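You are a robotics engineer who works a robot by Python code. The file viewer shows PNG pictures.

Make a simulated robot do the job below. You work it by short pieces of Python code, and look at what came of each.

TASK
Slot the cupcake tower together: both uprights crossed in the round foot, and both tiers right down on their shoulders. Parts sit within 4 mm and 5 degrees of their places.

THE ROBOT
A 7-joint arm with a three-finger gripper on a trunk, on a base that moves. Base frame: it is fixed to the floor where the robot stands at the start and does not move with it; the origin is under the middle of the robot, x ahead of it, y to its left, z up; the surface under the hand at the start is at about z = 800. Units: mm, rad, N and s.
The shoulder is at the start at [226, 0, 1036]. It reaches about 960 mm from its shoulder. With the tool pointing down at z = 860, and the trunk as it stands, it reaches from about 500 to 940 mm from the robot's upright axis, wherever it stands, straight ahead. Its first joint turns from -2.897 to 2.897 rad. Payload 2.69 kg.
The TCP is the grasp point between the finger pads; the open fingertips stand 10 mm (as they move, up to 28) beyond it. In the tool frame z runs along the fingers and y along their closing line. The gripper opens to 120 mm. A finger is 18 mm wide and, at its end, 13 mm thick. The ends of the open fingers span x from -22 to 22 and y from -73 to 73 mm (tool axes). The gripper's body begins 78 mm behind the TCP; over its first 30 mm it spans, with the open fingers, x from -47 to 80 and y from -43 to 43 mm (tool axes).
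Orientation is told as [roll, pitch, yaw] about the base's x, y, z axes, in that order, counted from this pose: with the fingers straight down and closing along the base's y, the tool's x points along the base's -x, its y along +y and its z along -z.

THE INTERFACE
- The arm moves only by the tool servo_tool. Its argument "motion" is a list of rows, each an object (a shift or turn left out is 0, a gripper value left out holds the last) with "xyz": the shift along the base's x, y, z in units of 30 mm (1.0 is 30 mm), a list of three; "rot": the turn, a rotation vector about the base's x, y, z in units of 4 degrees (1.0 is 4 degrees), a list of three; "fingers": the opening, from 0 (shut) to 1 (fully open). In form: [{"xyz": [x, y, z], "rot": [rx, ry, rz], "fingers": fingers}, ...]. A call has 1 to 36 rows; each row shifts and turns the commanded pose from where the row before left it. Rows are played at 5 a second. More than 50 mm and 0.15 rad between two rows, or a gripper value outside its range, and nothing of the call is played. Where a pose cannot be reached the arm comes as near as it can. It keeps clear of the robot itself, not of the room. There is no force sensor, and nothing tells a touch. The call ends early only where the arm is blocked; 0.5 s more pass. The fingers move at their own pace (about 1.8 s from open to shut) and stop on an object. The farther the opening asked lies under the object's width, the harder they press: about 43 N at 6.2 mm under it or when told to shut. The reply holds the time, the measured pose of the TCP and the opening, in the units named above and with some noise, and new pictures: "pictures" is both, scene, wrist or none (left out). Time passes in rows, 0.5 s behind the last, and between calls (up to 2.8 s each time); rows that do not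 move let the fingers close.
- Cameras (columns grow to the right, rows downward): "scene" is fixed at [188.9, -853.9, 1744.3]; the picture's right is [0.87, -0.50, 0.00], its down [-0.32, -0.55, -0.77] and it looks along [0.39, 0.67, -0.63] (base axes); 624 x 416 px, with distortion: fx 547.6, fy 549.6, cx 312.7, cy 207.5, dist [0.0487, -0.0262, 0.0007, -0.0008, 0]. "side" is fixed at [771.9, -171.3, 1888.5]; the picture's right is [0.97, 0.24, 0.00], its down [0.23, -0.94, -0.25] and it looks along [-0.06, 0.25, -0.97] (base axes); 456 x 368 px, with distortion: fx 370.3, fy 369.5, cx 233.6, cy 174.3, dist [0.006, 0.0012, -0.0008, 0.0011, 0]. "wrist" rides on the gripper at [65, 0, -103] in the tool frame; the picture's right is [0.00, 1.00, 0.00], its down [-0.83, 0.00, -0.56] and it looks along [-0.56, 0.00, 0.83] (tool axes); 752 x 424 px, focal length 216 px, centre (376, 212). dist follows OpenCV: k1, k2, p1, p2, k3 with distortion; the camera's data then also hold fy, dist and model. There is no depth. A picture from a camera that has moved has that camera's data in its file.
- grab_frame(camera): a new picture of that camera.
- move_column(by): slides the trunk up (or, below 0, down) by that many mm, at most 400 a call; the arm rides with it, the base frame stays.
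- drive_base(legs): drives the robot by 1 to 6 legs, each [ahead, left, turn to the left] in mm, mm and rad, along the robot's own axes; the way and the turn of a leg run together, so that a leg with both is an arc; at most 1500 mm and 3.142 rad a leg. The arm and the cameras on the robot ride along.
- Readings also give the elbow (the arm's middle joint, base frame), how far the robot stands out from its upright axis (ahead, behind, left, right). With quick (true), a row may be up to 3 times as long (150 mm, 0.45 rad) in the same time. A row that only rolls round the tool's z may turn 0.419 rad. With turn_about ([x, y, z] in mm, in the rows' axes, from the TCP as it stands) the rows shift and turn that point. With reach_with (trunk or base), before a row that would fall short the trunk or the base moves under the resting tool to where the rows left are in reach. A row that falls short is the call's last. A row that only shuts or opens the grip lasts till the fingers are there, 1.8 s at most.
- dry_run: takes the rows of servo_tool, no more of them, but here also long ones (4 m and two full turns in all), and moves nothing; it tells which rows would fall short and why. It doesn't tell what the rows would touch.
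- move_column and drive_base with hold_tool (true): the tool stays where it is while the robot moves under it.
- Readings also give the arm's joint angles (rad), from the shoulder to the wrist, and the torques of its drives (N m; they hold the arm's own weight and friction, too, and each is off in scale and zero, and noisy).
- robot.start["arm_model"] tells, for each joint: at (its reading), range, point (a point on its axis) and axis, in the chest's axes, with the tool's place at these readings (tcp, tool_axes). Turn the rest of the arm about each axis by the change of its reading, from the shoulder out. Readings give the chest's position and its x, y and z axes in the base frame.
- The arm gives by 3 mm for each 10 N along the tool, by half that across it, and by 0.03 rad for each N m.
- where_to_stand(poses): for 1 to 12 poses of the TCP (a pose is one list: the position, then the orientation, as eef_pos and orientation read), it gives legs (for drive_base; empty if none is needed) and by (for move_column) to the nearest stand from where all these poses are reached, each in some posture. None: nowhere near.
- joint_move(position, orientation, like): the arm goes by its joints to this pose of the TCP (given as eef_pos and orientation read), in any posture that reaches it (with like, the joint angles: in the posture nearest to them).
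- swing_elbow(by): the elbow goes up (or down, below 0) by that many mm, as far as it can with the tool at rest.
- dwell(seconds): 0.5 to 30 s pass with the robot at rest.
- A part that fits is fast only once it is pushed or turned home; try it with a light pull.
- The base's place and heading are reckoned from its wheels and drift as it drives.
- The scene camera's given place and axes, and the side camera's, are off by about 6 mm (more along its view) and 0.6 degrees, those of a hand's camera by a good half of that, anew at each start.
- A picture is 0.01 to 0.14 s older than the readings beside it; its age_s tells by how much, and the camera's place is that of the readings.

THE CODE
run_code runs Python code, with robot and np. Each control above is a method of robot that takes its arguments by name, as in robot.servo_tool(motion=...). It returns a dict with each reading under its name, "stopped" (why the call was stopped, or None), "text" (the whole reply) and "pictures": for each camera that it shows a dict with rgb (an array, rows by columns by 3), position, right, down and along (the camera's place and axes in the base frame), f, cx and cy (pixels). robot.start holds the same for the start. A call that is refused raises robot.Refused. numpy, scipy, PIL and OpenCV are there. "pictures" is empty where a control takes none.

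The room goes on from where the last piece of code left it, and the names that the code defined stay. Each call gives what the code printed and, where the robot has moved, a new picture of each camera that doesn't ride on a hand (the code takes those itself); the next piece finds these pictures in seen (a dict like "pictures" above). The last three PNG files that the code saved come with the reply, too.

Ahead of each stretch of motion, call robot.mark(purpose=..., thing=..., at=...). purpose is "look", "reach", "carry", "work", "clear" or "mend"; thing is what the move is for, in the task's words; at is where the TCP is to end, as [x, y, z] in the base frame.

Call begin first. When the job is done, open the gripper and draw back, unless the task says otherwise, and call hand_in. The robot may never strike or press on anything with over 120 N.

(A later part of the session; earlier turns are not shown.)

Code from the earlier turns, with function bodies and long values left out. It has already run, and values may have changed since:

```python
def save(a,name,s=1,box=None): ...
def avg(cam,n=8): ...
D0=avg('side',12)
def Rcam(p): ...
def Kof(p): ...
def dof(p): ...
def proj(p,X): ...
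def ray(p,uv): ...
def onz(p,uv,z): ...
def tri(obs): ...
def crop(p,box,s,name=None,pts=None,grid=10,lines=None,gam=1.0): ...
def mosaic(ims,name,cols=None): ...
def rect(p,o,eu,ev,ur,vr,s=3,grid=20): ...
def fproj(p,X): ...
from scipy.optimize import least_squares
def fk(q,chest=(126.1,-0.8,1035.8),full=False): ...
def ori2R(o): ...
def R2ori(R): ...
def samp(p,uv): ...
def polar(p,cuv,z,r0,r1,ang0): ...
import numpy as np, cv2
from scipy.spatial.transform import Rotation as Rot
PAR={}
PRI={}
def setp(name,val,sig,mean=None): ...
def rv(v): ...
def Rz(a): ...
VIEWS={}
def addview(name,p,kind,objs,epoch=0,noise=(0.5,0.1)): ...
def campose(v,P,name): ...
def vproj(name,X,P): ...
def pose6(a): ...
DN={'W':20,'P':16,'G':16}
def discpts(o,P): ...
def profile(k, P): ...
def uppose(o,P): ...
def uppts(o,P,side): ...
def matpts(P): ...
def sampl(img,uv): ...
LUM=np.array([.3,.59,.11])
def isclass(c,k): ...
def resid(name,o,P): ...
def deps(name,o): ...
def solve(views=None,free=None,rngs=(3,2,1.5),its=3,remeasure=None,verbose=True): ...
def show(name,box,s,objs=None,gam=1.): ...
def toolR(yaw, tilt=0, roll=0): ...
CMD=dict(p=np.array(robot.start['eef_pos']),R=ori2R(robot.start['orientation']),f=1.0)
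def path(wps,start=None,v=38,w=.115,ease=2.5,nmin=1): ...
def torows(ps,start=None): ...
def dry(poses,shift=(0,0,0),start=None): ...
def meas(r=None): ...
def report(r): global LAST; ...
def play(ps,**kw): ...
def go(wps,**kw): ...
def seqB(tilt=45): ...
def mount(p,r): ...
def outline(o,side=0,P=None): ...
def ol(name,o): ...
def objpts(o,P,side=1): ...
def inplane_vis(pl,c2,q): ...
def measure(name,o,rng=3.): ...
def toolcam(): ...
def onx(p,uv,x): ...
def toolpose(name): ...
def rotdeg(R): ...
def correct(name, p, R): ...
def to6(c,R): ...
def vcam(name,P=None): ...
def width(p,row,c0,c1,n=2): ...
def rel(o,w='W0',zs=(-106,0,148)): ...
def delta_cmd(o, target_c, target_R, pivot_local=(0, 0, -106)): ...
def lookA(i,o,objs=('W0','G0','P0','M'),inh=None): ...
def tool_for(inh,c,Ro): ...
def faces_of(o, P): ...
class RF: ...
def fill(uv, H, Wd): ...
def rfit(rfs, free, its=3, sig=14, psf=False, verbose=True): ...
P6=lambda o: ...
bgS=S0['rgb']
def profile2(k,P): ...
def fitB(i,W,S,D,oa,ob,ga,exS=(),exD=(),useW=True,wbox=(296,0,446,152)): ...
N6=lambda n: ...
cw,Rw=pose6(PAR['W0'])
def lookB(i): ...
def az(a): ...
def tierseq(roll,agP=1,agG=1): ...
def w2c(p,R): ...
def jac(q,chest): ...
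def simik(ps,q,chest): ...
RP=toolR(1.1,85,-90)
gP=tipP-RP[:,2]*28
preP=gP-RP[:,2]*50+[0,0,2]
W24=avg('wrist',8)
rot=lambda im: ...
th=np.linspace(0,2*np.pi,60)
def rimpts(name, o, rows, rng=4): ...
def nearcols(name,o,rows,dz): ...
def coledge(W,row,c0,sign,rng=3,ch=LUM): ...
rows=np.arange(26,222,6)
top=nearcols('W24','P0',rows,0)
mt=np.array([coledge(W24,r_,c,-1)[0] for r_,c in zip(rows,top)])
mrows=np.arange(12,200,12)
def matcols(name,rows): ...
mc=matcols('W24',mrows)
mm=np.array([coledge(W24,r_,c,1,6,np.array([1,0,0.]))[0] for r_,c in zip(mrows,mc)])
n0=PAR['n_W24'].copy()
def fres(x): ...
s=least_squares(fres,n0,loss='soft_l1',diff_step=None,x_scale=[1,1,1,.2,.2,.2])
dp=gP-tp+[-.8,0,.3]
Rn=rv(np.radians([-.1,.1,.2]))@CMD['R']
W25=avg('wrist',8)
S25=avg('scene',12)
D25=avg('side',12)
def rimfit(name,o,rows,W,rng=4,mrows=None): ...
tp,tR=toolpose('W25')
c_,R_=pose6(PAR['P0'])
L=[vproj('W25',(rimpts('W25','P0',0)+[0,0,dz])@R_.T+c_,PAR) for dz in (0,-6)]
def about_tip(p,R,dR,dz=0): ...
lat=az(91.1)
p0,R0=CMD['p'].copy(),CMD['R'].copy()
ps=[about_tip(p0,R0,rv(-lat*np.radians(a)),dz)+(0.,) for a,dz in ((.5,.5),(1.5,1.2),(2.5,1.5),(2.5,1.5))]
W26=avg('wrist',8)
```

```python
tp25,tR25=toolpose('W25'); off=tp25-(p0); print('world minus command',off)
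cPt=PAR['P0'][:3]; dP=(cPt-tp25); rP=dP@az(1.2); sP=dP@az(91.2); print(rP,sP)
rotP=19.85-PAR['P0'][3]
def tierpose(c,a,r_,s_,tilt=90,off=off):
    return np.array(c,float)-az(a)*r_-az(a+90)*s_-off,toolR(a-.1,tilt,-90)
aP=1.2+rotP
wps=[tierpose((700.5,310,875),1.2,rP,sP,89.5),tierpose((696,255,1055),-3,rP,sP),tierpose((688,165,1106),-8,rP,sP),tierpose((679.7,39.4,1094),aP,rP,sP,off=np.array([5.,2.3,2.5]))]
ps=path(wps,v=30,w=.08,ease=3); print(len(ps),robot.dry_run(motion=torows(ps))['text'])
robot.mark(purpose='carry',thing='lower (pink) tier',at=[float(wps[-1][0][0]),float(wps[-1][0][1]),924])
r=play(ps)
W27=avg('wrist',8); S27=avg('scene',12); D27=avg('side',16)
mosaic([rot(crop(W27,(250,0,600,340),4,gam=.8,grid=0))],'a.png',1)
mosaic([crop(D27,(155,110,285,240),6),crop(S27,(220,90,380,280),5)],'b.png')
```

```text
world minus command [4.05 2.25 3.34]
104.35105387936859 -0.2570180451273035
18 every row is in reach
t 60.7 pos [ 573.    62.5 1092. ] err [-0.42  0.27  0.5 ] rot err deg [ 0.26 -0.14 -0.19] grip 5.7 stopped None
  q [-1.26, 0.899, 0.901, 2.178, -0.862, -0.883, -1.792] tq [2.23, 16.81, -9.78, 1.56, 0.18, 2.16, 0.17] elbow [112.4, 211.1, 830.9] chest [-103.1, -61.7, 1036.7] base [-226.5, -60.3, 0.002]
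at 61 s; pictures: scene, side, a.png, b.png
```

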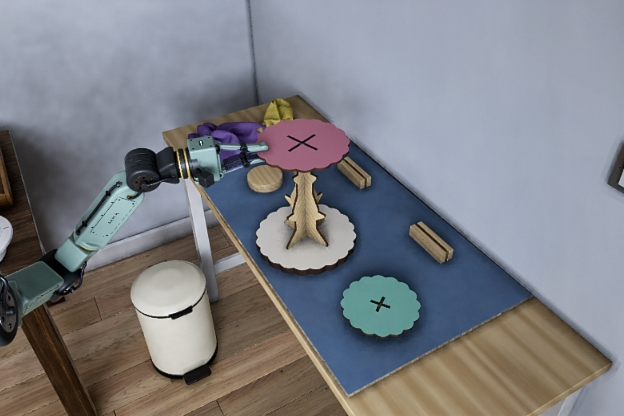

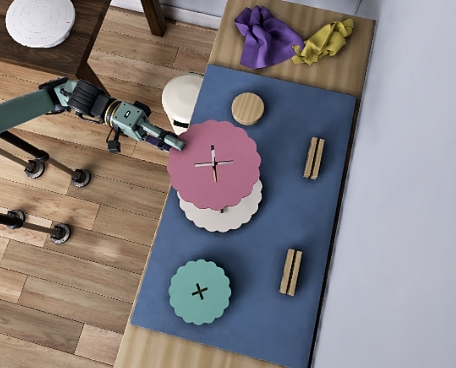

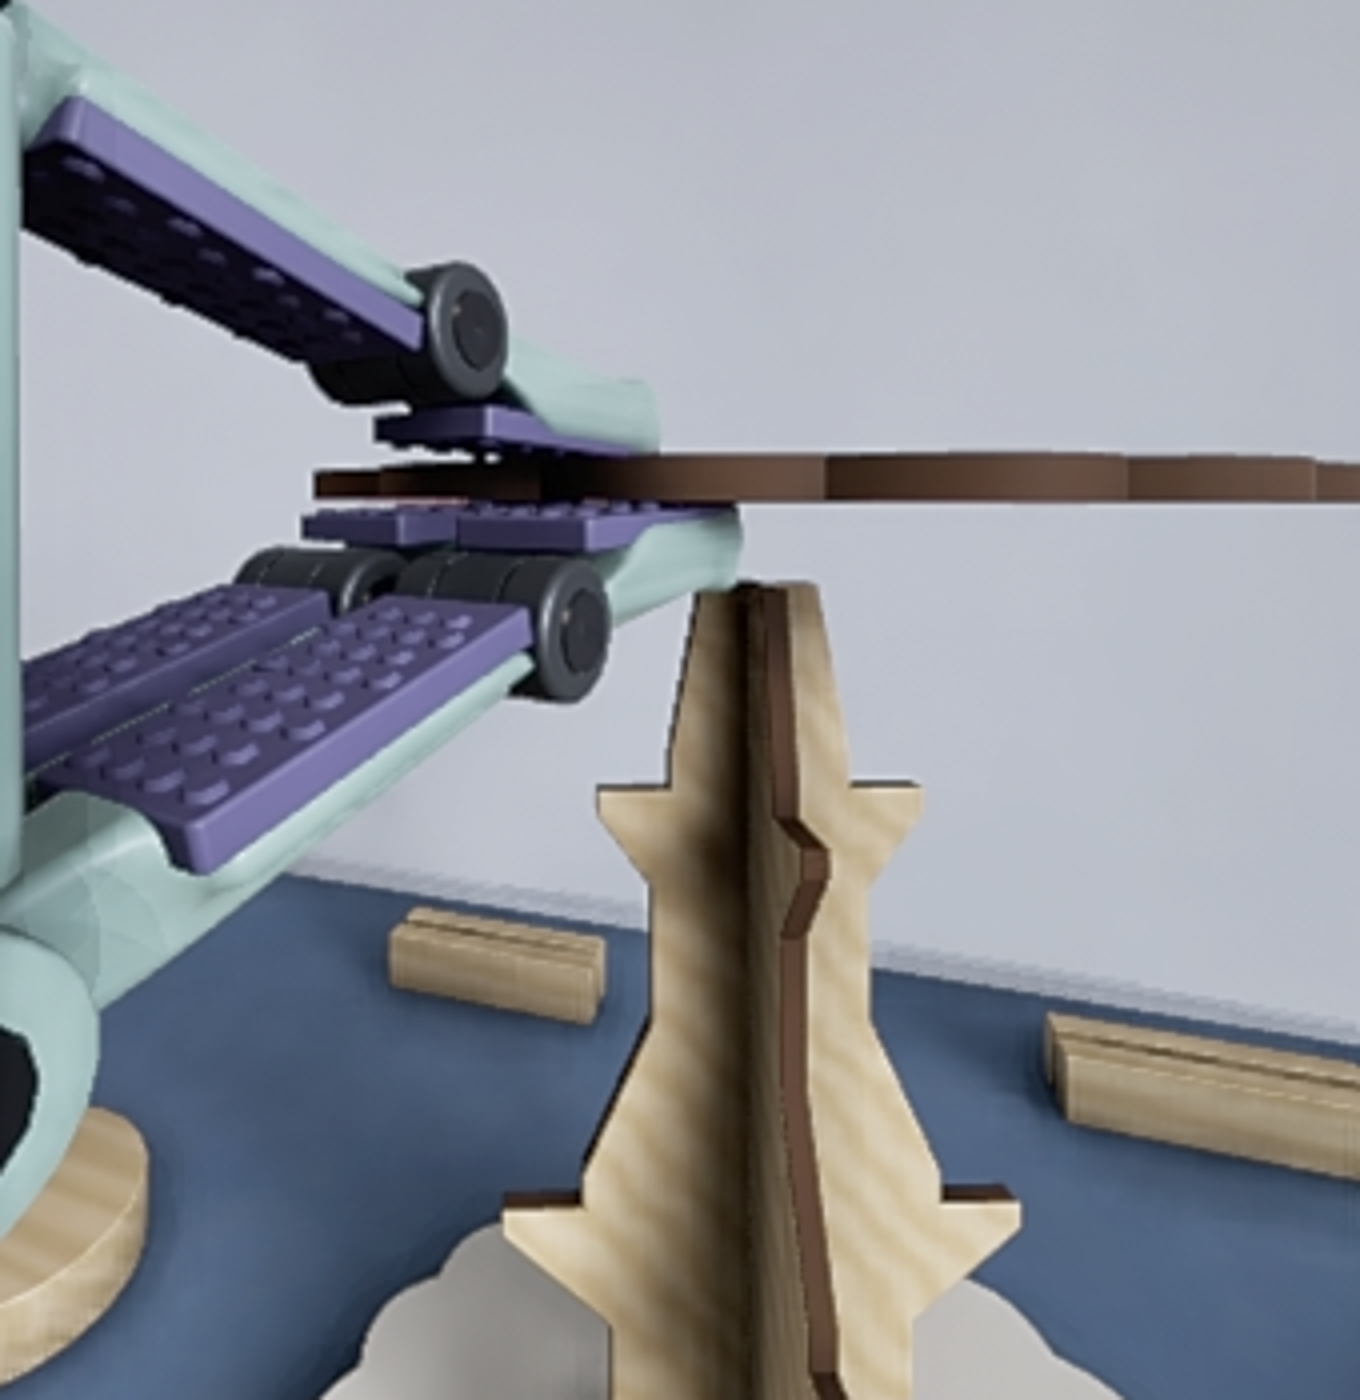

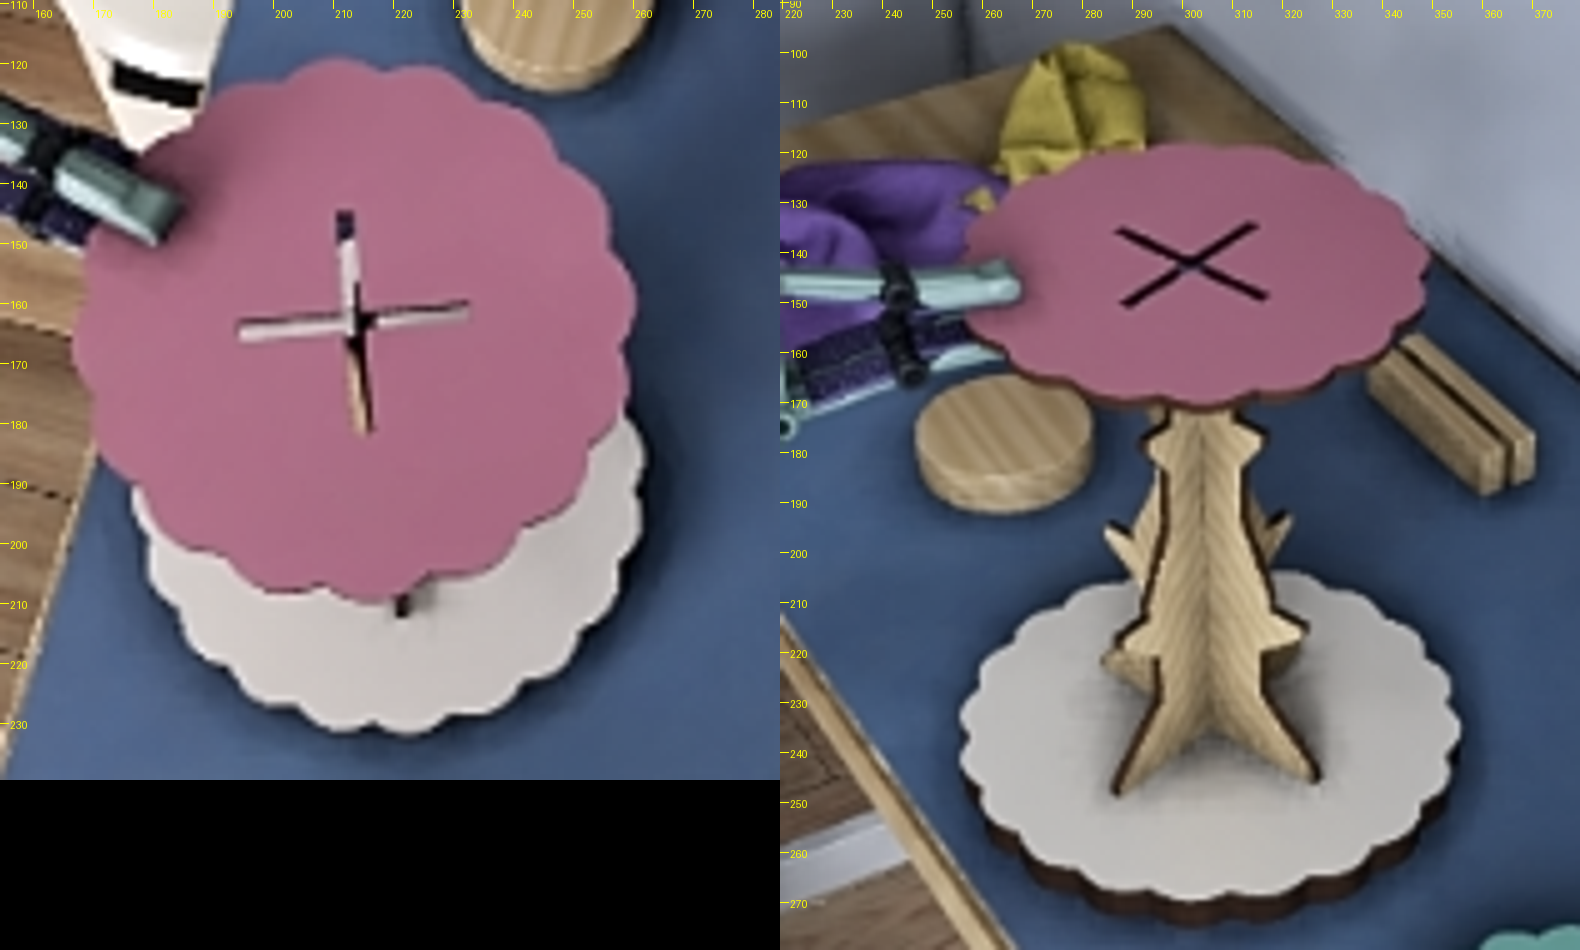

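```python
addview('S27',S27,'scene',['P1']); addview('D27',D27,'side',['P1']); addview('W27',W27,'wrist',['W0'],epoch=2,noise=(1.5,.15))
setp('P1',[679.7,39.4,1097,19.85,0,0],[5,5,5,2,2,2])
VIEWS['D27']['excl']=[(150,120,186,152),(190,140,236,186)]; VIEWS['S27']['excl']=[(240,136,270,164)]
solve(views=['S27','D27'],free=['P1'],rngs=(4,2,1.5))
PAR['n_W27'][:]=[-.7,-.4,2.1,.1,-.15,-.1]; PRI['n_W27'][0][:]=PAR['n_W27']
solve(views=['W27'],free=['n_W27'],rngs=(5,3,1.5))
fS23=RF('S23',['A10','B4','W0'],(276,142,334,226),ss=5,bg=bgS,excl=[(300,160,307,252),(315,214,330,226)],fitobjs='AB')
fD23=RF('D23',['A10','B4','W0'],(188,150,250,218),ss=6,bg=D0['rgb'],excl=[(188,185,216,200),(221,172,250,200)],fitobjs='AB',flat=('Bf',))
fW27=RF('W27',['A10','B4','W0'],(390,76,585,222),ss=3,excl=[(380,150,398,260),(392,146,600,164)],fitobjs='AB')
fW23=RF('W23',['A10','B4','W0'],(600,140,728,308),ss=3,fitobjs='AB',excl=[[(632,128),(648,128),(688,305),(672,305)]])
PRI['n_W27'][0][:]=PAR['n_W27']; PRI['n_W27'][1][:]=[1,1,1,.15,.15,.15]
rfit([fW27],[('n_W27',range(6),[.8,.8,.8,.25,.25,.25])],its=3,rob=50)
rfit([fW23],[('n_W23',range(6),[.8,.8,.8,.25,.25,.25])],its=2,rob=50)
rfit([fS23,fD23,fW27,fW23],[P6('A10'),P6('B4'),N6('W27'),N6('W23')],its=3,rob=15)
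rel('A10',zs=(-106,99,148)); rel('B4',zs=(-106,99,148))
def reld(o):
    c,R=pose6(PAR[o]); print(o,'centre in foot frame',(c-cw)@Rw,'turn',round(PAR[o][3]-PAR['W0'][3],2),'tilt',PAR[o][4:])
reld('P1')
mosaic([rot(i) for i in fW27.pic(3)]+[show('D27',(160,112,268,215),6),show('S27',(250,112,355,178),6)],'a.png',3)
```

```text
S27 P1:128/0.18
D27 P1:81/0.19
P1 [ 677.29   39.25 1097.03   19.4     0.3     0.46] +- [0.15 0.19 0.2  0.19 0.12 0.16]
W27 W0:84/0.09
n_W27 [-0.39 -0.77  1.22  0.06 -0.04 -0.11] +- [0.38 0.6  0.42 0.07 0.08 0.07]
W27:3.2 last step 0.2
n_W27 [ 0.77 -1.53  1.26  0.11  0.05 -0.05] +- [0.03 0.04 0.03 0.01 0.01 0.01]
W23:3.3 last step 0.22
n_W23 [-0.48  0.22  0.51  0.06  0.02 -0.03] +- [0.04 0.02 0.03 0.   0.   0.  ]
S23:3.2 D23:2.9 W27:3.2 W23:3.3 last step 0.16
A10 [679.41  39.56 923.13  19.9    0.     0.03] +- [0.04 0.04 0.04 0.04 0.01 0.02]
B4 [679.75  39.56 923.24 109.83   0.02  -0.04] +- [0.03 0.03 0.03 0.02 0.01 0.02]
n_W27 [ 1.28 -1.33  1.44  0.1   0.14 -0.05] +- [0.05 0.04 0.04 0.01 0.01 0.01]
n_W23 [-0.57  0.32  0.64  0.08  0.01 -0.01] +- [0.06 0.03 0.05 0.01 0.01 0.  ]
A10 z -106 [[-68.57, 0.33, -11.88], [-0.57, 0.39, -11.92], [67.43, 0.45, -11.96]]
A10 z 99 [[-0.44, 0.34, 193.08]]
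A10 z 148 [[-0.41, 0.33, 242.08]]
B4 z -106 [[-0.14, -67.74, -11.83], [-0.11, 0.26, -11.82], [-0.09, 68.26, -11.81]]
B4 z 99 [[-0.24, 0.24, 193.18]]
B4 z 148 [[-0.28, 0.23, 242.18]]
P1 centre in foot frame [ -2.58   0.8  267.98] turn -0.45 tilt [0.3  0.46]
at 61 s; pictures: a.png
```

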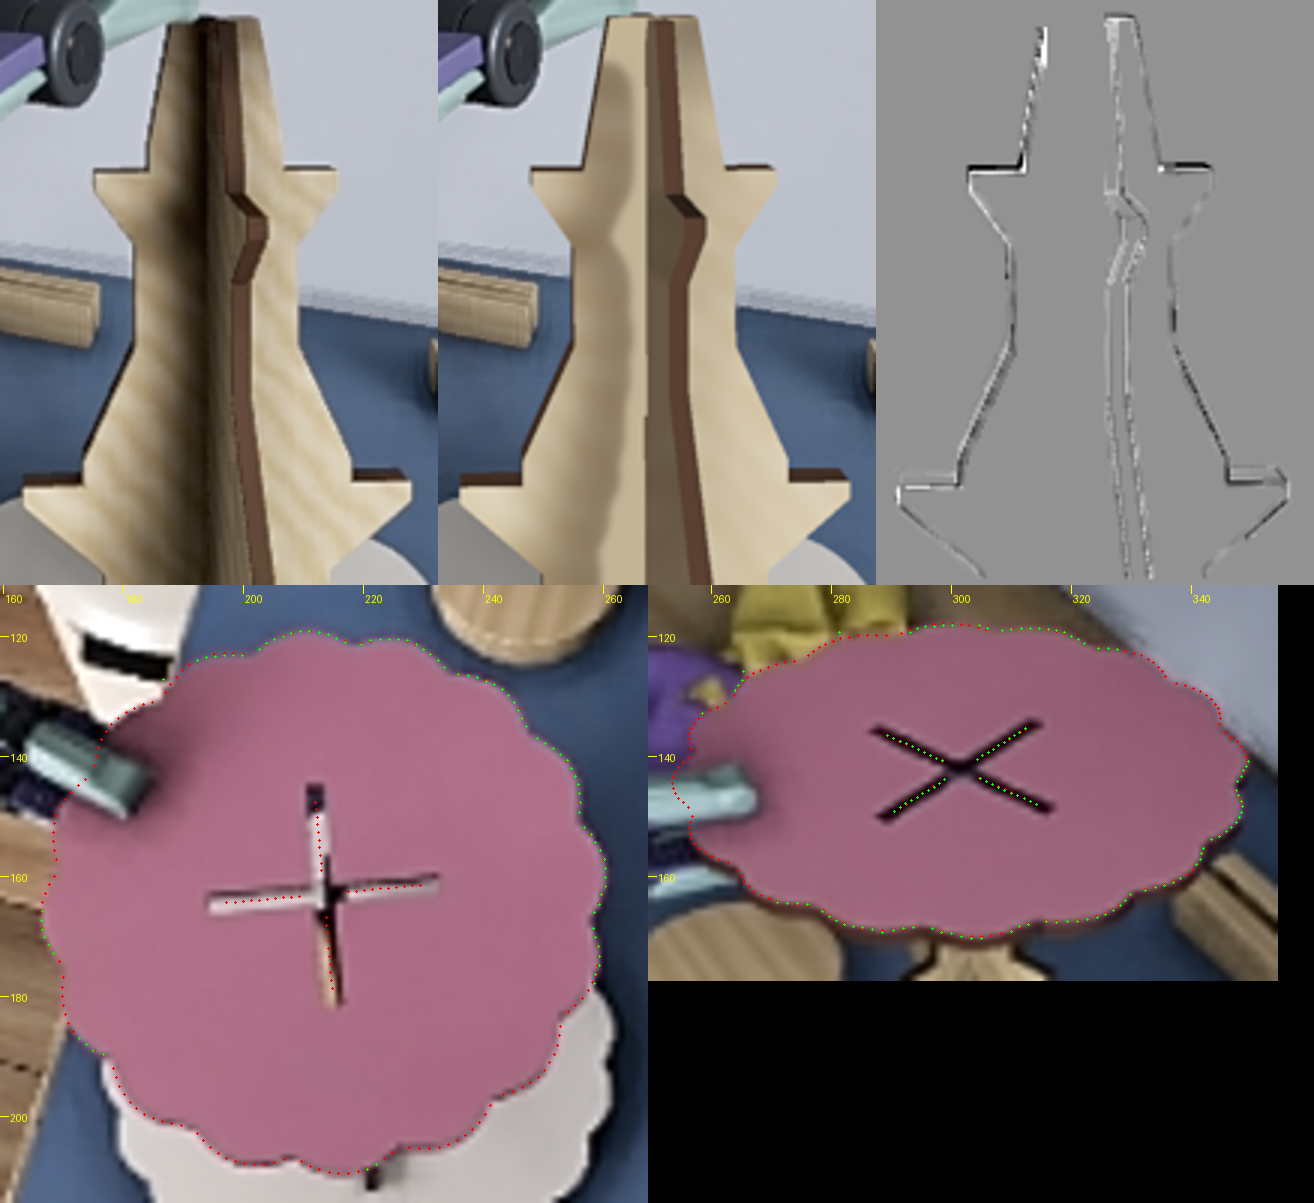

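```python
TW=['A10','B4','W0']
def tierRF(i,o,tw=TW,bgD=None,bgS_=None):
    c,Ro=pose6(PAR[o]); k=o[0]; Rr=PAR['sh_'+k][0]+6; tp,tR=toolpose('W%d'%i); out=[]
    for n,bg in (('S%d'%i,S27['rgb'] if False else bgS),('D%d'%i,D0['rgb'])):
        uv=vproj(n,c+np.c_[Rr*np.cos(th),Rr*np.sin(th),0*th],PAR); b=(int(uv[:,0].min())-3,int(uv[:,1].min())-3,int(uv[:,0].max())+4,int(uv[:,1].max())+7)
        X=np.array([[x,y,z] for x in (-26,26) for y in (-20,20) for z in (-40,31)]); hull=cv2.convexHull(vproj(n,tp+X@tR.T,PAR).astype(np.float32))[:,0]
        out.append(RF(n,[o]+list(tw),b,ss=5,excl=[hull],fitobjs=k,flat=('Bf',) if n[0]=='D' else ()))
    return out
fS,fD=tierRF(27,'P1')
fWp=RF('W27',['P1'],(356,2,384,262),ss=4,excl=[(350,150,390,245)],flat=('Pb','Pf'))
PRI['sl_P'][0][:]=[43,7,6]
rfit([fS,fD,fWp],[P6('P1'),('sl_P',[0,1,2],.4)],its=4,rob=18)
reld('P1')
mosaic(fD.pic(5)+fS.pic(5),'a.png',3)
# cusps of the rim in the hand picture against the model
def cusprows(name,o):
    k=o[0]; N=DN[k]; R,dep,_=PAR['sh_'+k]; c,Ro=pose6(PAR[o]); t=(np.arange(N)+.5)*2*np.pi/N; X=c+np.c_[(R-dep)*np.cos(t),(R-dep)*np.sin(t),0*t-3]@Ro.T
    cc=campose(VIEWS[name],PAR,name)[0]; vis=((cc-X)*(X-c)).sum(1)>0; uv=vproj(name,X,PAR)[vis]; return uv[np.argsort(uv[:,1])]
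def cuspcheck(name,o,W):
    for u,v_ in cusprows(name,o):
        if 4<v_<300:
            a=W['rgb'][:,int(round(u))-2:int(round(u))+3].astype(float).mean(1)@LUM; g=np.abs(np.diff(a)); i0=int(round(v_)); i=i0-4+np.argmax(g[max(i0-4,0):i0+4]); w=g[i-1:i+2]
            print('model %.2f seen %.2f (%.0f)'%(v_,(w*(np.arange(i-1,i+2)+.5)).sum()/w.sum(),g[i]),end='; ')
    print()
cuspcheck('W27','P1',W27); cuspcheck('W25','P0',W25)
mosaic([rot(i) for i in fWp.pic(5,gam=.6)],'b.png',1)
```

```text
S27:1.9 D27:2.3 W27:3.5 last step 0.08
P1 [ 677.34   39.32 1096.73   19.2     0.34    0.28] +- [0.03 0.03 0.02 0.04 0.01 0.01]
sl_P [43.02  6.82  5.82] +- [0.14 0.07 0.03]
P1 centre in foot frame [ -2.51   0.84 267.67] turn -0.65 tilt [0.34 0.28]
model 13.78 seen 10.70 (19); model 57.85 seen 57.54 (18); model 134.57 seen 133.22 (29); model 206.15 seen 204.55 (6); model 246.20 seen 244.59 (8); 
model 14.34 seen 12.68 (7); model 57.07 seen 58.48 (6); model 131.88 seen 134.13 (15); model 202.51 seen 204.73 (20); model 242.89 seen 244.82 (3); model 254.16 seen 256.60 (1);
at 61 s; pictures: a.png, b.png
```

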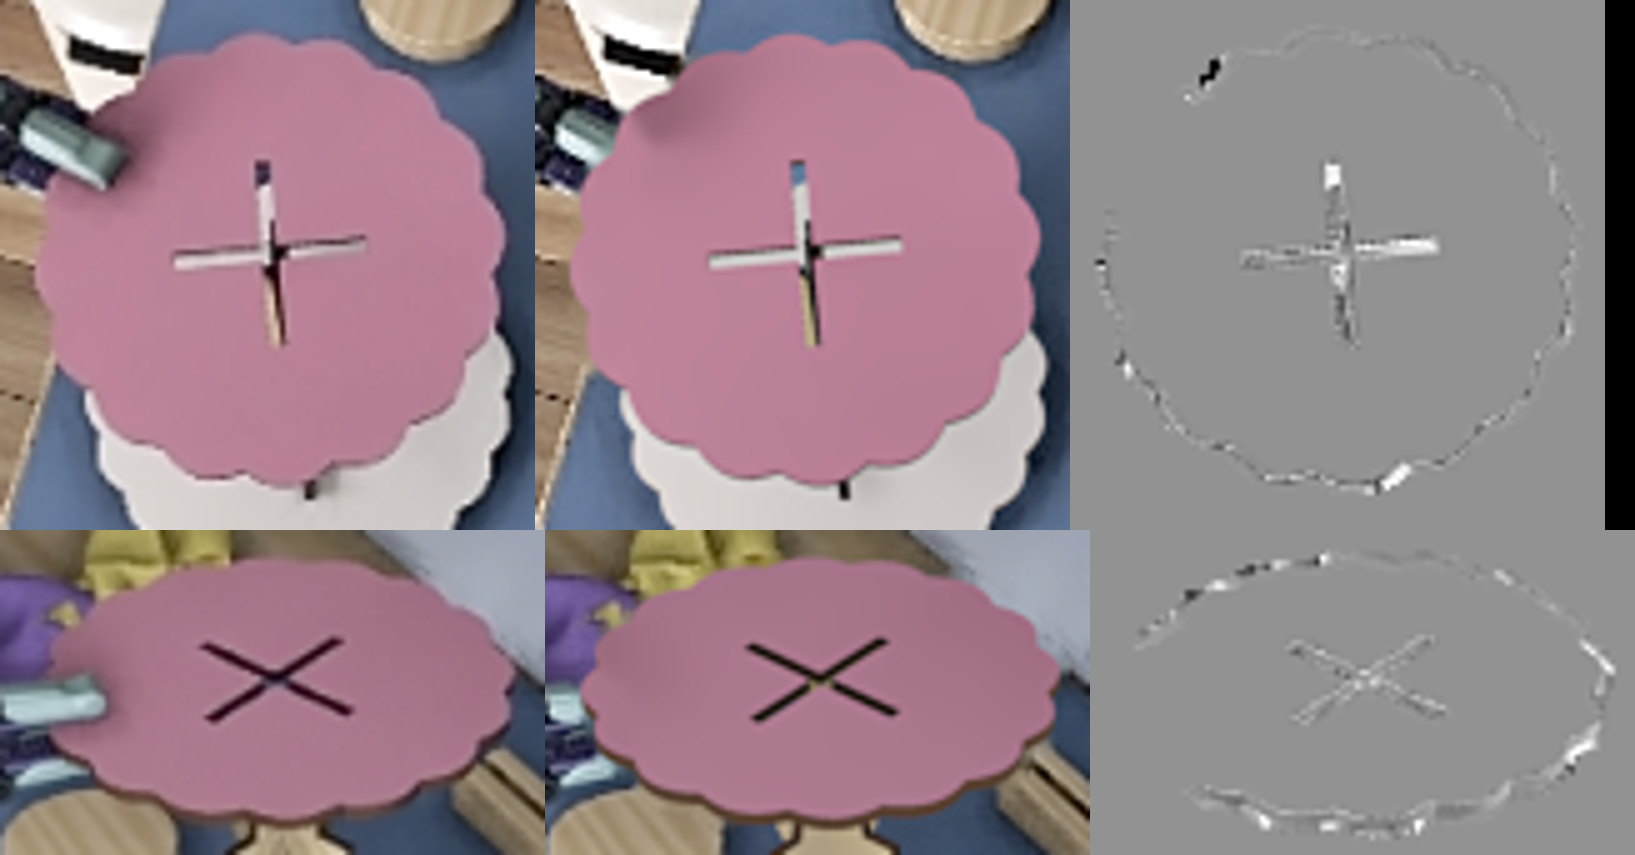

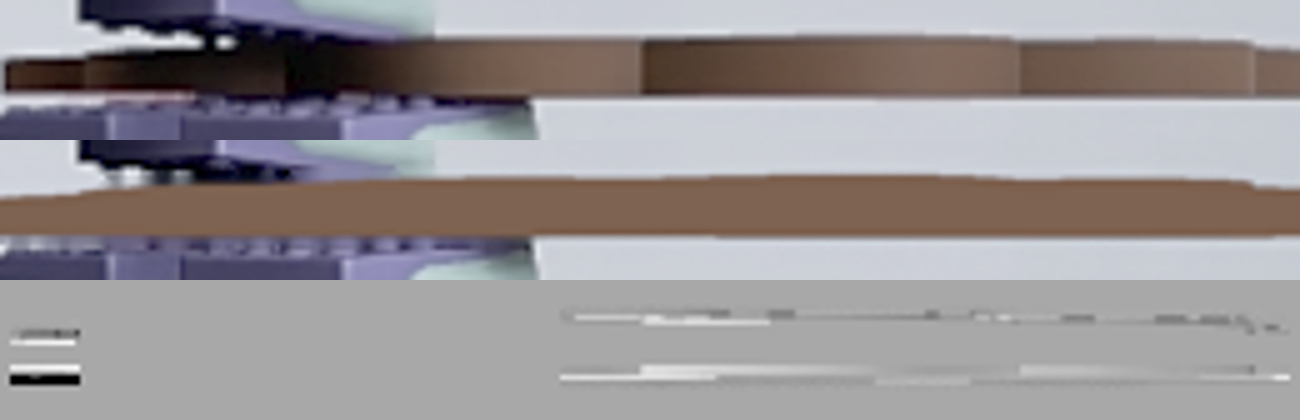

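```python
axis=cw+Rw@[-.3,.3,0]; RT=Rz(np.radians(19.86))
def tiermove(o,ztop,gain=1.,d=(0,0),rgain=1.):
    c,Ro=pose6(PAR[o]); dR=rv(rgain*Rot.from_matrix(RT@Ro.T).as_rotvec()); t=np.r_[c[:2]+gain*(axis[:2]+(Rw@[d[0],d[1],0])[:2]-c[:2]),ztop]
    tp=toolpose(LASTW)[0]; return CMD['p']+(t+dR@(tp-c)-tp),dR@CMD['R']
LASTW='W27'
p,R=tiermove('P1',1080.2,rgain=.9); print(p-CMD['p'],rotdeg(R@CMD['R'].T))
ps=path([(CMD['p']+(p-CMD['p'])*[1,1,.6],R),(p,R)],v=6,ease=1.5)
r=play(ps)
def tierlook(i,o,prev,tw=TW,its=3):
    global LASTW
    W=avg('wrist',6); S=avg('scene',12); D=avg('side',16); n='W%d'%i
    addview('S%d'%i,S,'scene',[o]); addview('D%d'%i,D,'side',[o]); addview(n,W,'wrist',[],epoch=2,noise=(1.2,.15))
    PAR['n_'+n][:]=PAR['n_'+LASTW]; PRI['n_'+n][0][:]=PAR['n_'+LASTW]
    t0,R0=toolpose(LASTW); c,Ro=pose6(PAR[prev]); t1,R1=toolpose(n); g=to6(t1+R1@R0.T@(c-t0),R1@R0.T@Ro); setp(o,g,[3,3,3,1,.3,.3]); LASTW=n
    print('by the hand:',end=' '); reld(o)
    fS,fD=tierRF(i,o,tw)
    rfit([fS,fD],[(o,range(6),[.8,.8,.8,.5,.3,.3])],its=2,rob=50,verbose=False)
    rfit([fS,fD],[P6(o)],its=its,rob=18); reld(o)
    c,Ro=pose6(PAR[o]); print('off the axis',((c-axis)@Rw)[:2],'underside z',c[2]-5.9)
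    return W,S,D,fS,fD
W28,S28,D28,fS,fD=tierlook(28,'P2','P1')
def zoomc(f,o,h=24,k=14):
    u,v_=vproj(f.name,PAR[o][None,:3],PAR)[0]; b=(int(u)-h,int(v_)-h,int(u)+h,int(v_)+h); sy=f.synth().astype(np.uint8)
    return [crop(VIEWS[f.name]['p'],b,k,gam=.7),crop(sy,(b[0]-f.box[0],b[1]-f.box[1],b[2]-f.box[0],b[3]-f.box[1]),k,grid=0,gam=.7)]
mosaic(zoomc(fD,'P2')+zoomc(fS,'P2',20,14),'a.png',2)
```

```text
[  2.04  -0.78 -17.1 ] [-0.3  -0.26  0.6 ]
t 62.0 pos [ 575.1   60.8 1074.5] err [-0.36 -0.65  0.1 ] rot err deg [ 0.35 -0.06 -0.27] grip 5.7 stopped None
  q [-1.264, 0.846, 0.925, 2.183, -0.826, -0.866, -1.77] tq [1.75, 14.65, -8.93, 2.68, 0.11, 2.18, 0.07] elbow [108.8, 199.3, 813.8] chest [-103.1, -61.8, 1036.7] base [-226.5, -60.3, 0.002]
by the hand: P2 centre in foot frame [  0.82  -1.59 248.76] turn -0.11 tilt [0.31 0.1 ]
S28:1.8 D28:2.2 last step 0.02
P2 [ 680.68   38.65 1079.52   19.87    0.11    0.09] +- [0.03 0.04 0.04 0.04 0.04 0.04]
P2 centre in foot frame [  0.4   -0.91 250.46] turn 0.01 tilt [0.11 0.09]
off the axis [ 0.7  -1.21] underside z 1073.6199517132306
at 62 s; pictures: scene, side, a.png
```

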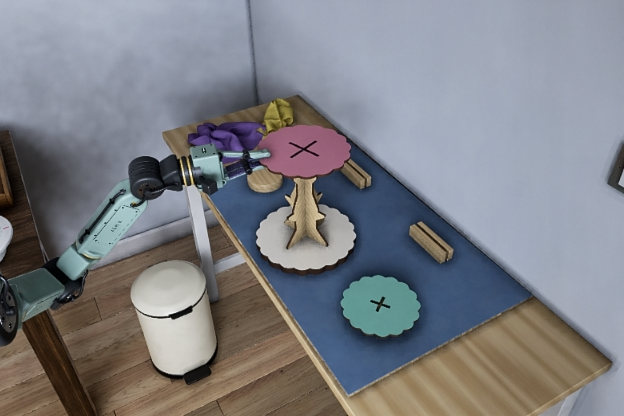

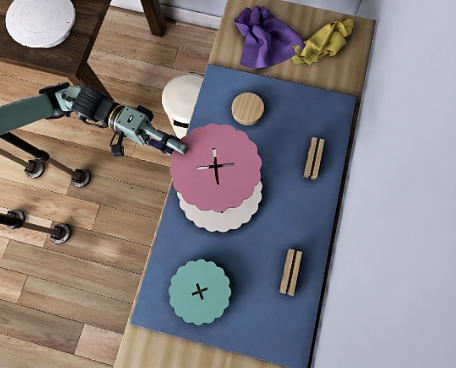

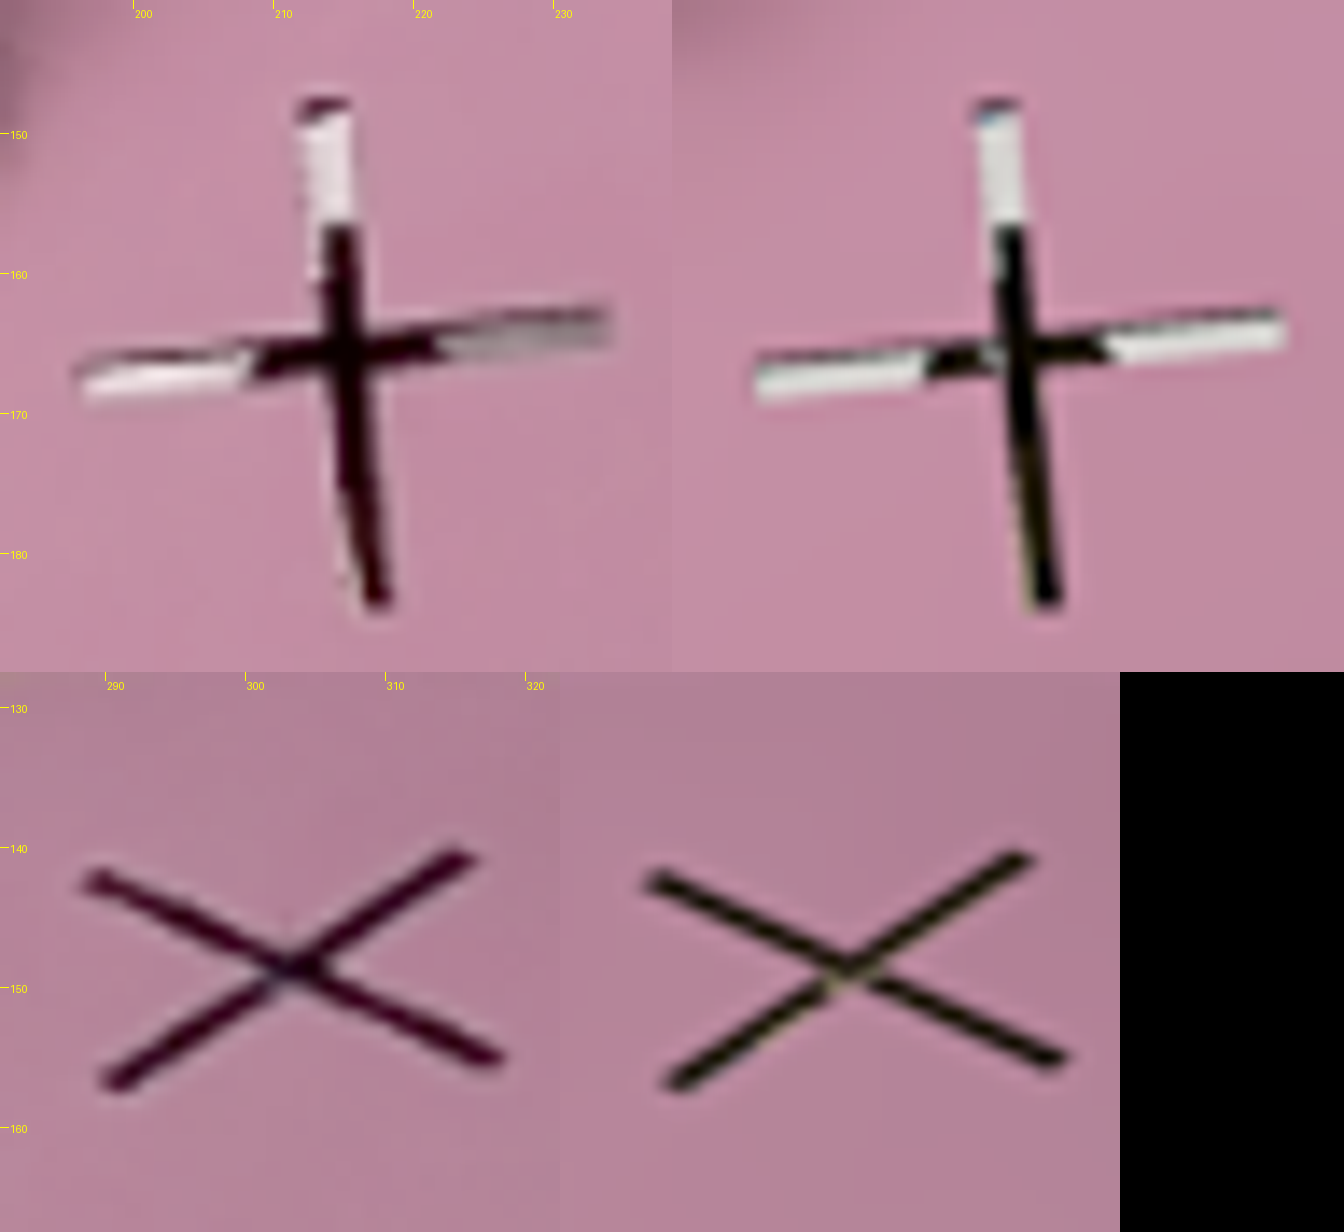

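```python
def scan(f,o,tw,boxes,dirv,vals):
    out=[]; base={k:PAR[k].copy() for k in tw[:2]}
    for d in vals:
        for k in base: PAR[k][:3]=base[k][:3]+Rw@np.array(dirv)*d
        sy=f.synth()@LUM; im=f.img@LUM; out.append([np.abs((sy-im)[b[1]-f.box[1]:b[3]-f.box[1],b[0]-f.box[0]:b[2]-f.box[0]]).mean() for b in boxes])
    for k in base: PAR[k][:]=base[k]
    for d,e in zip(vals,out): print('  tower shifted',d,np.array(e))
sy=fD.synth()@LUM; im=fD.img@LUM; b=fD.box
for r_ in (152,154,158,159,161,169,171): print(r_,im[r_-b[1],210-b[0]:220-b[0]].round(),sy[r_-b[1],210-b[0]:220-b[0]].round())
for c_ in (200,204,209,210,211,219,220,226): print(c_,im[161-b[1]:171-b[1],c_-b[0]].round(),sy[161-b[1]:171-b[1],c_-b[0]].round())
print('u'); scan(fD,'P2',TW,[(211,157,218,163),(212,168,219,172),(206,164,211,170),(219,162,225,168)],(1,0,0),np.arange(-1,1.6,.5))
print('v'); scan(fD,'P2',TW,[(208,163,212,171),(217,162,222,169),(212,154,218,160)],(0,1,0),np.arange(-1.5,1.6,.5))
```

```text
152 [136. 134. 149. 190. 202. 205. 128. 134. 135. 135.] [135. 133. 136. 191. 197. 191. 137. 132. 134. 134.]
154 [135. 135. 137. 181. 199. 203. 144. 133. 134. 135.] [135. 133. 132. 182. 197. 196. 146. 131. 134. 134.]
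158 [133. 134. 135. 158.  37.   4.  58. 144. 134. 132.] [134. 134. 134. 152.  43.   0.  77. 140. 135. 133.]
159 [133. 133. 135. 143.  33.   6.  52. 147. 135. 132.] [134. 134. 135. 157.  71.   0.  73. 142. 135. 133.]
161 [133. 133. 135.  94.  12.   2.  32. 149. 135. 133.] [134. 134. 137. 122.  17.   0.  49. 140. 136. 133.]
169 [142. 140. 137. 144.  70.   4.   3.  55. 139. 129.] [139. 139. 139. 143. 101.   1.   1.  95. 140. 133.]
171 [133. 133. 132. 137. 110.   8.   3.  46. 129. 130.] [134. 134. 134. 139. 120.   9.   0.  50. 137. 133.]
200 [134. 134. 134. 135. 138.  68. 182. 209. 148. 130.] [134. 134. 134. 135. 137.  75. 177. 201. 150. 130.]
204 [134. 133. 133. 136. 142.  70. 213. 185. 139. 133.] [134. 134. 134. 136. 121. 100. 202. 187. 133. 132.]
209 [134. 133. 134. 144.  61.  48.  22.  84. 143. 136.] [134. 134. 135. 139.  73.  57.  24.  93. 137. 135.]
210 [133. 133. 135. 146.  33.   3.   7.  90. 142. 134.] [134. 134. 136. 141.  69.   1.  10. 114. 139. 135.]
211 [133. 133. 135. 148.  30.   3.  25. 111. 140. 133.] [134. 134. 136. 140.  49.   5.  17. 122. 139. 134.]
219 [133. 134. 145.  69.   4.   8.  79. 135. 129. 129.] [133. 135. 141.  76.   4.  11. 102. 138. 133. 133.]
220 [133. 134. 147.  41.   2.  17. 110. 136. 130. 130.] [133. 135. 140.  68.   3.  14. 116. 137. 132. 131.]
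226 [132. 137.  88.  87. 111. 117. 136. 133. 132. 131.] [133. 135.  99. 132. 204. 173. 127. 130. 131. 131.]
u
  tower shifted -1.0 [18.85 17.4  11.46 27.82]
  tower shifted -0.5 [11.59 12.81 11.38 25.61]
  tower shifted 0.0 [ 8.1   8.31 12.27 23.52]
  tower shifted 0.5 [13.57  8.59 15.44 21.09]
  tower shifted 1.0 [19.34 12.83 18.19 18.75]
  tower shifted 1.5 [24.01 17.43 20.99 17.15]
v
  tower shifted -1.5 [23.95 24.42 14.97]
  tower shifted -1.0 [19.92 19.92 12.48]
  tower shifted -0.5 [14.34 14.6   9.9 ]
  tower shifted 0.0 [9.45 9.4  7.36]
  tower shifted 0.5 [8.68 9.09 6.89]
  tower shifted 1.0 [10.59 11.32  8.43]
  tower shifted 1.5 [12.86 15.57 10.88]
at 62 s; pictures: none, as the robot has not moved
```

```python
axis=cw+Rw@[-.2,.5,0]
d=Rw@[-.6,1.35,0]
r=play([(CMD['p']+d*a+[0,0,-z],CMD['R'],0.) for a,z in ((.7,.3),(1,1.0))])
W29,S29,D29,fS,fD=tierlook(29,'P3','P2')
print('u'); scan(fD,'P3',TW,[(211,157,218,163),(212,168,219,172)],(1,0,0),np.arange(-1,1.1,.5))
print('v'); scan(fD,'P3',TW,[(208,163,212,171),(217,162,222,169),(212,154,218,160)],(0,1,0),np.arange(-1,1.1,.5))
mosaic(zoomc(fD,'P3'),'a.png',2)
```

```text
t 62.6 pos [ 574.2   62.8 1074.6] err [-0.24  0.28  1.2 ] rot err deg [ 0.35 -0.06 -0.27] grip 5.7 stopped None
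  q [-1.267, 0.845, 0.925, 2.185, -0.827, -0.866, -1.766] tq [1.65, 14.49, -8.77, 2.9, 0.11, 2.02, 0.14] elbow [108.0, 202.4, 813.3] chest [-103.1, -61.8, 1036.7] base [-226.5, -60.3, 0.002]
by the hand: P3 centre in foot frame [  0.01   1.21 252.64] turn -0.05 tilt [0.18 0.02]
S29:1.7 D29:2.2 last step 0.02
P3 [ 679.75   39.55 1078.86   19.83    0.14    0.11] +- [0.03 0.04 0.04 0.04 0.03 0.04]
P3 centre in foot frame [ -0.17   0.24 249.8 ] turn -0.02 tilt [0.14 0.11]
off the axis [ 0.03 -0.26] underside z 1072.9606180483354
u
  tower shifted -1.0 [13.76 13.12]
  tower shifted -0.5 [7.64 9.29]
  tower shifted 0.0 [7.16 9.14]
  tower shifted 0.5 [13.24 12.58]
  tower shifted 1.0 [18.85 17.29]
v
  tower shifted -1.0 [19.41 24.84 12.01]
  tower shifted -0.5 [15.55 19.99  9.73]
  tower shifted 0.0 [12.19 14.37  7.73]
  tower shifted 0.5 [10.24  9.43  7.24]
  tower shifted 1.0 [11.7   9.02  8.76]
at 63 s; pictures: scene, side, a.png
```

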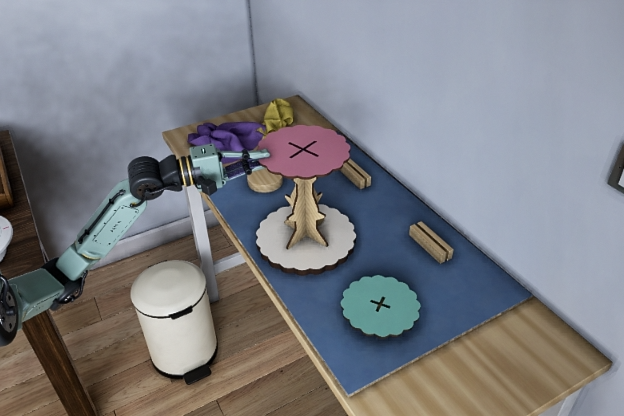

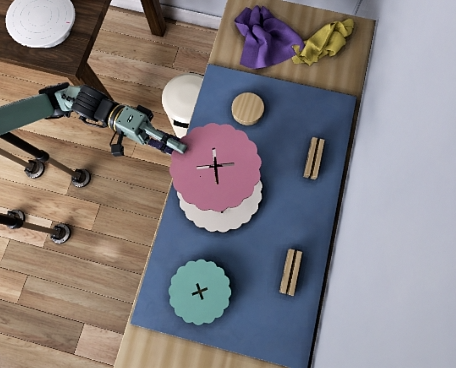

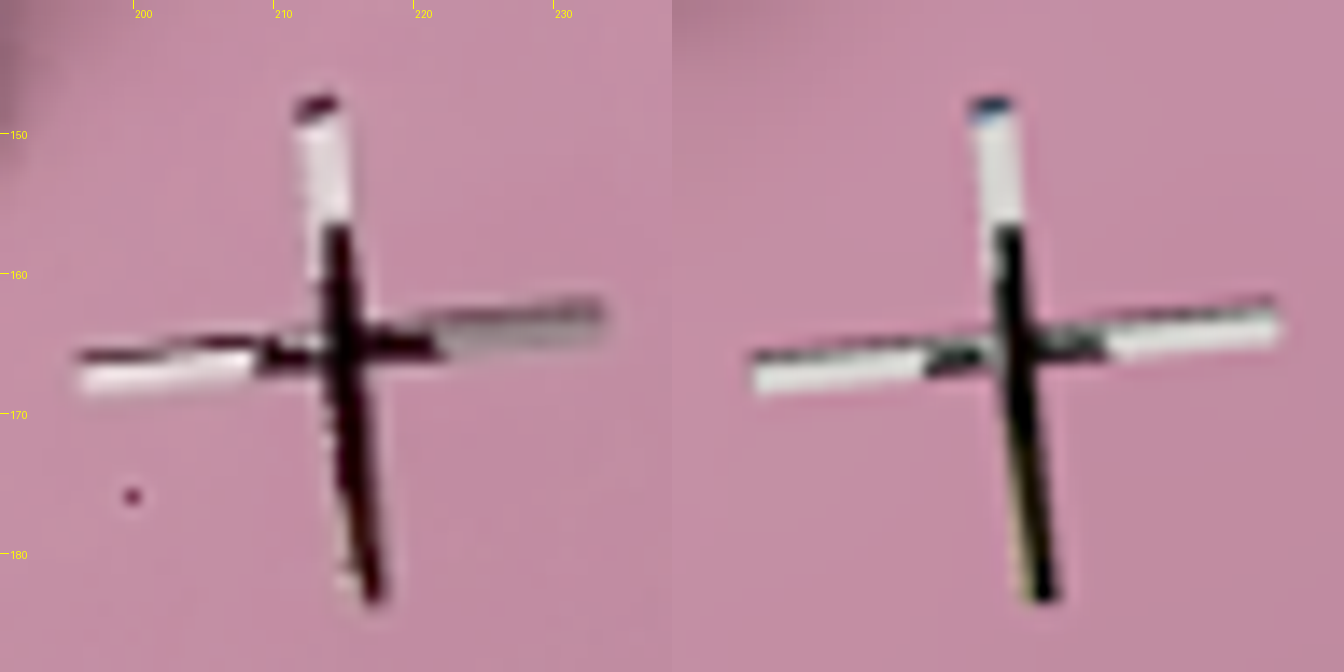

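```python
robot.mark(purpose='work',thing='lower (pink) tier, down onto the lower shoulders',at=[574,63,924])
d=Rw@[-.1,.25,0]
r=play([(CMD['p']+d+[0,0,-z],CMD['R'],0.) for z in (1.2,3,5.5,8)])
W30,S30,D30,fS,fD=tierlook(30,'P4','P3')
mosaic(zoomc(fD,'P4',24,12)+zoomc(fS,'P4',24,12),'a.png',2)
mosaic([rot(crop(W30,(330,0,450,280),5,gam=.8,grid=0))],'b.png',1)
```

```text
t 63.7 pos [ 573.6   61.6 1065.1] err [-0.66 -1.12 -0.3 ] rot err deg [ 0.31 -0.23 -0.33] grip 5.7 stopped None
  q [-1.278, 0.819, 0.939, 2.19, -0.826, -0.857, -1.745] tq [2.12, 15.16, -9.27, 2.64, 0.24, 2.11, 0.12] elbow [106.1, 192.6, 803.5] chest [-103.1, -61.8, 1036.7] base [-226.5, -60.3, 0.002]
by the hand: P4 centre in foot frame [ -1.18  -0.24 238.88] turn -0.05 tilt [0.07 0.16]
S30:1.6 D30:2.2 last step 0.02
P4 [ 678.89   39.86 1069.84   19.84    0.14    0.08] +- [0.03 0.04 0.05 0.04 0.04 0.04]
P4 centre in foot frame [ -0.87   0.83 240.79] turn -0.01 tilt [0.14 0.08]
off the axis [-0.67  0.33] underside z 1063.9447860400853
at 64 s; pictures: scene, side, a.png, b.png
```

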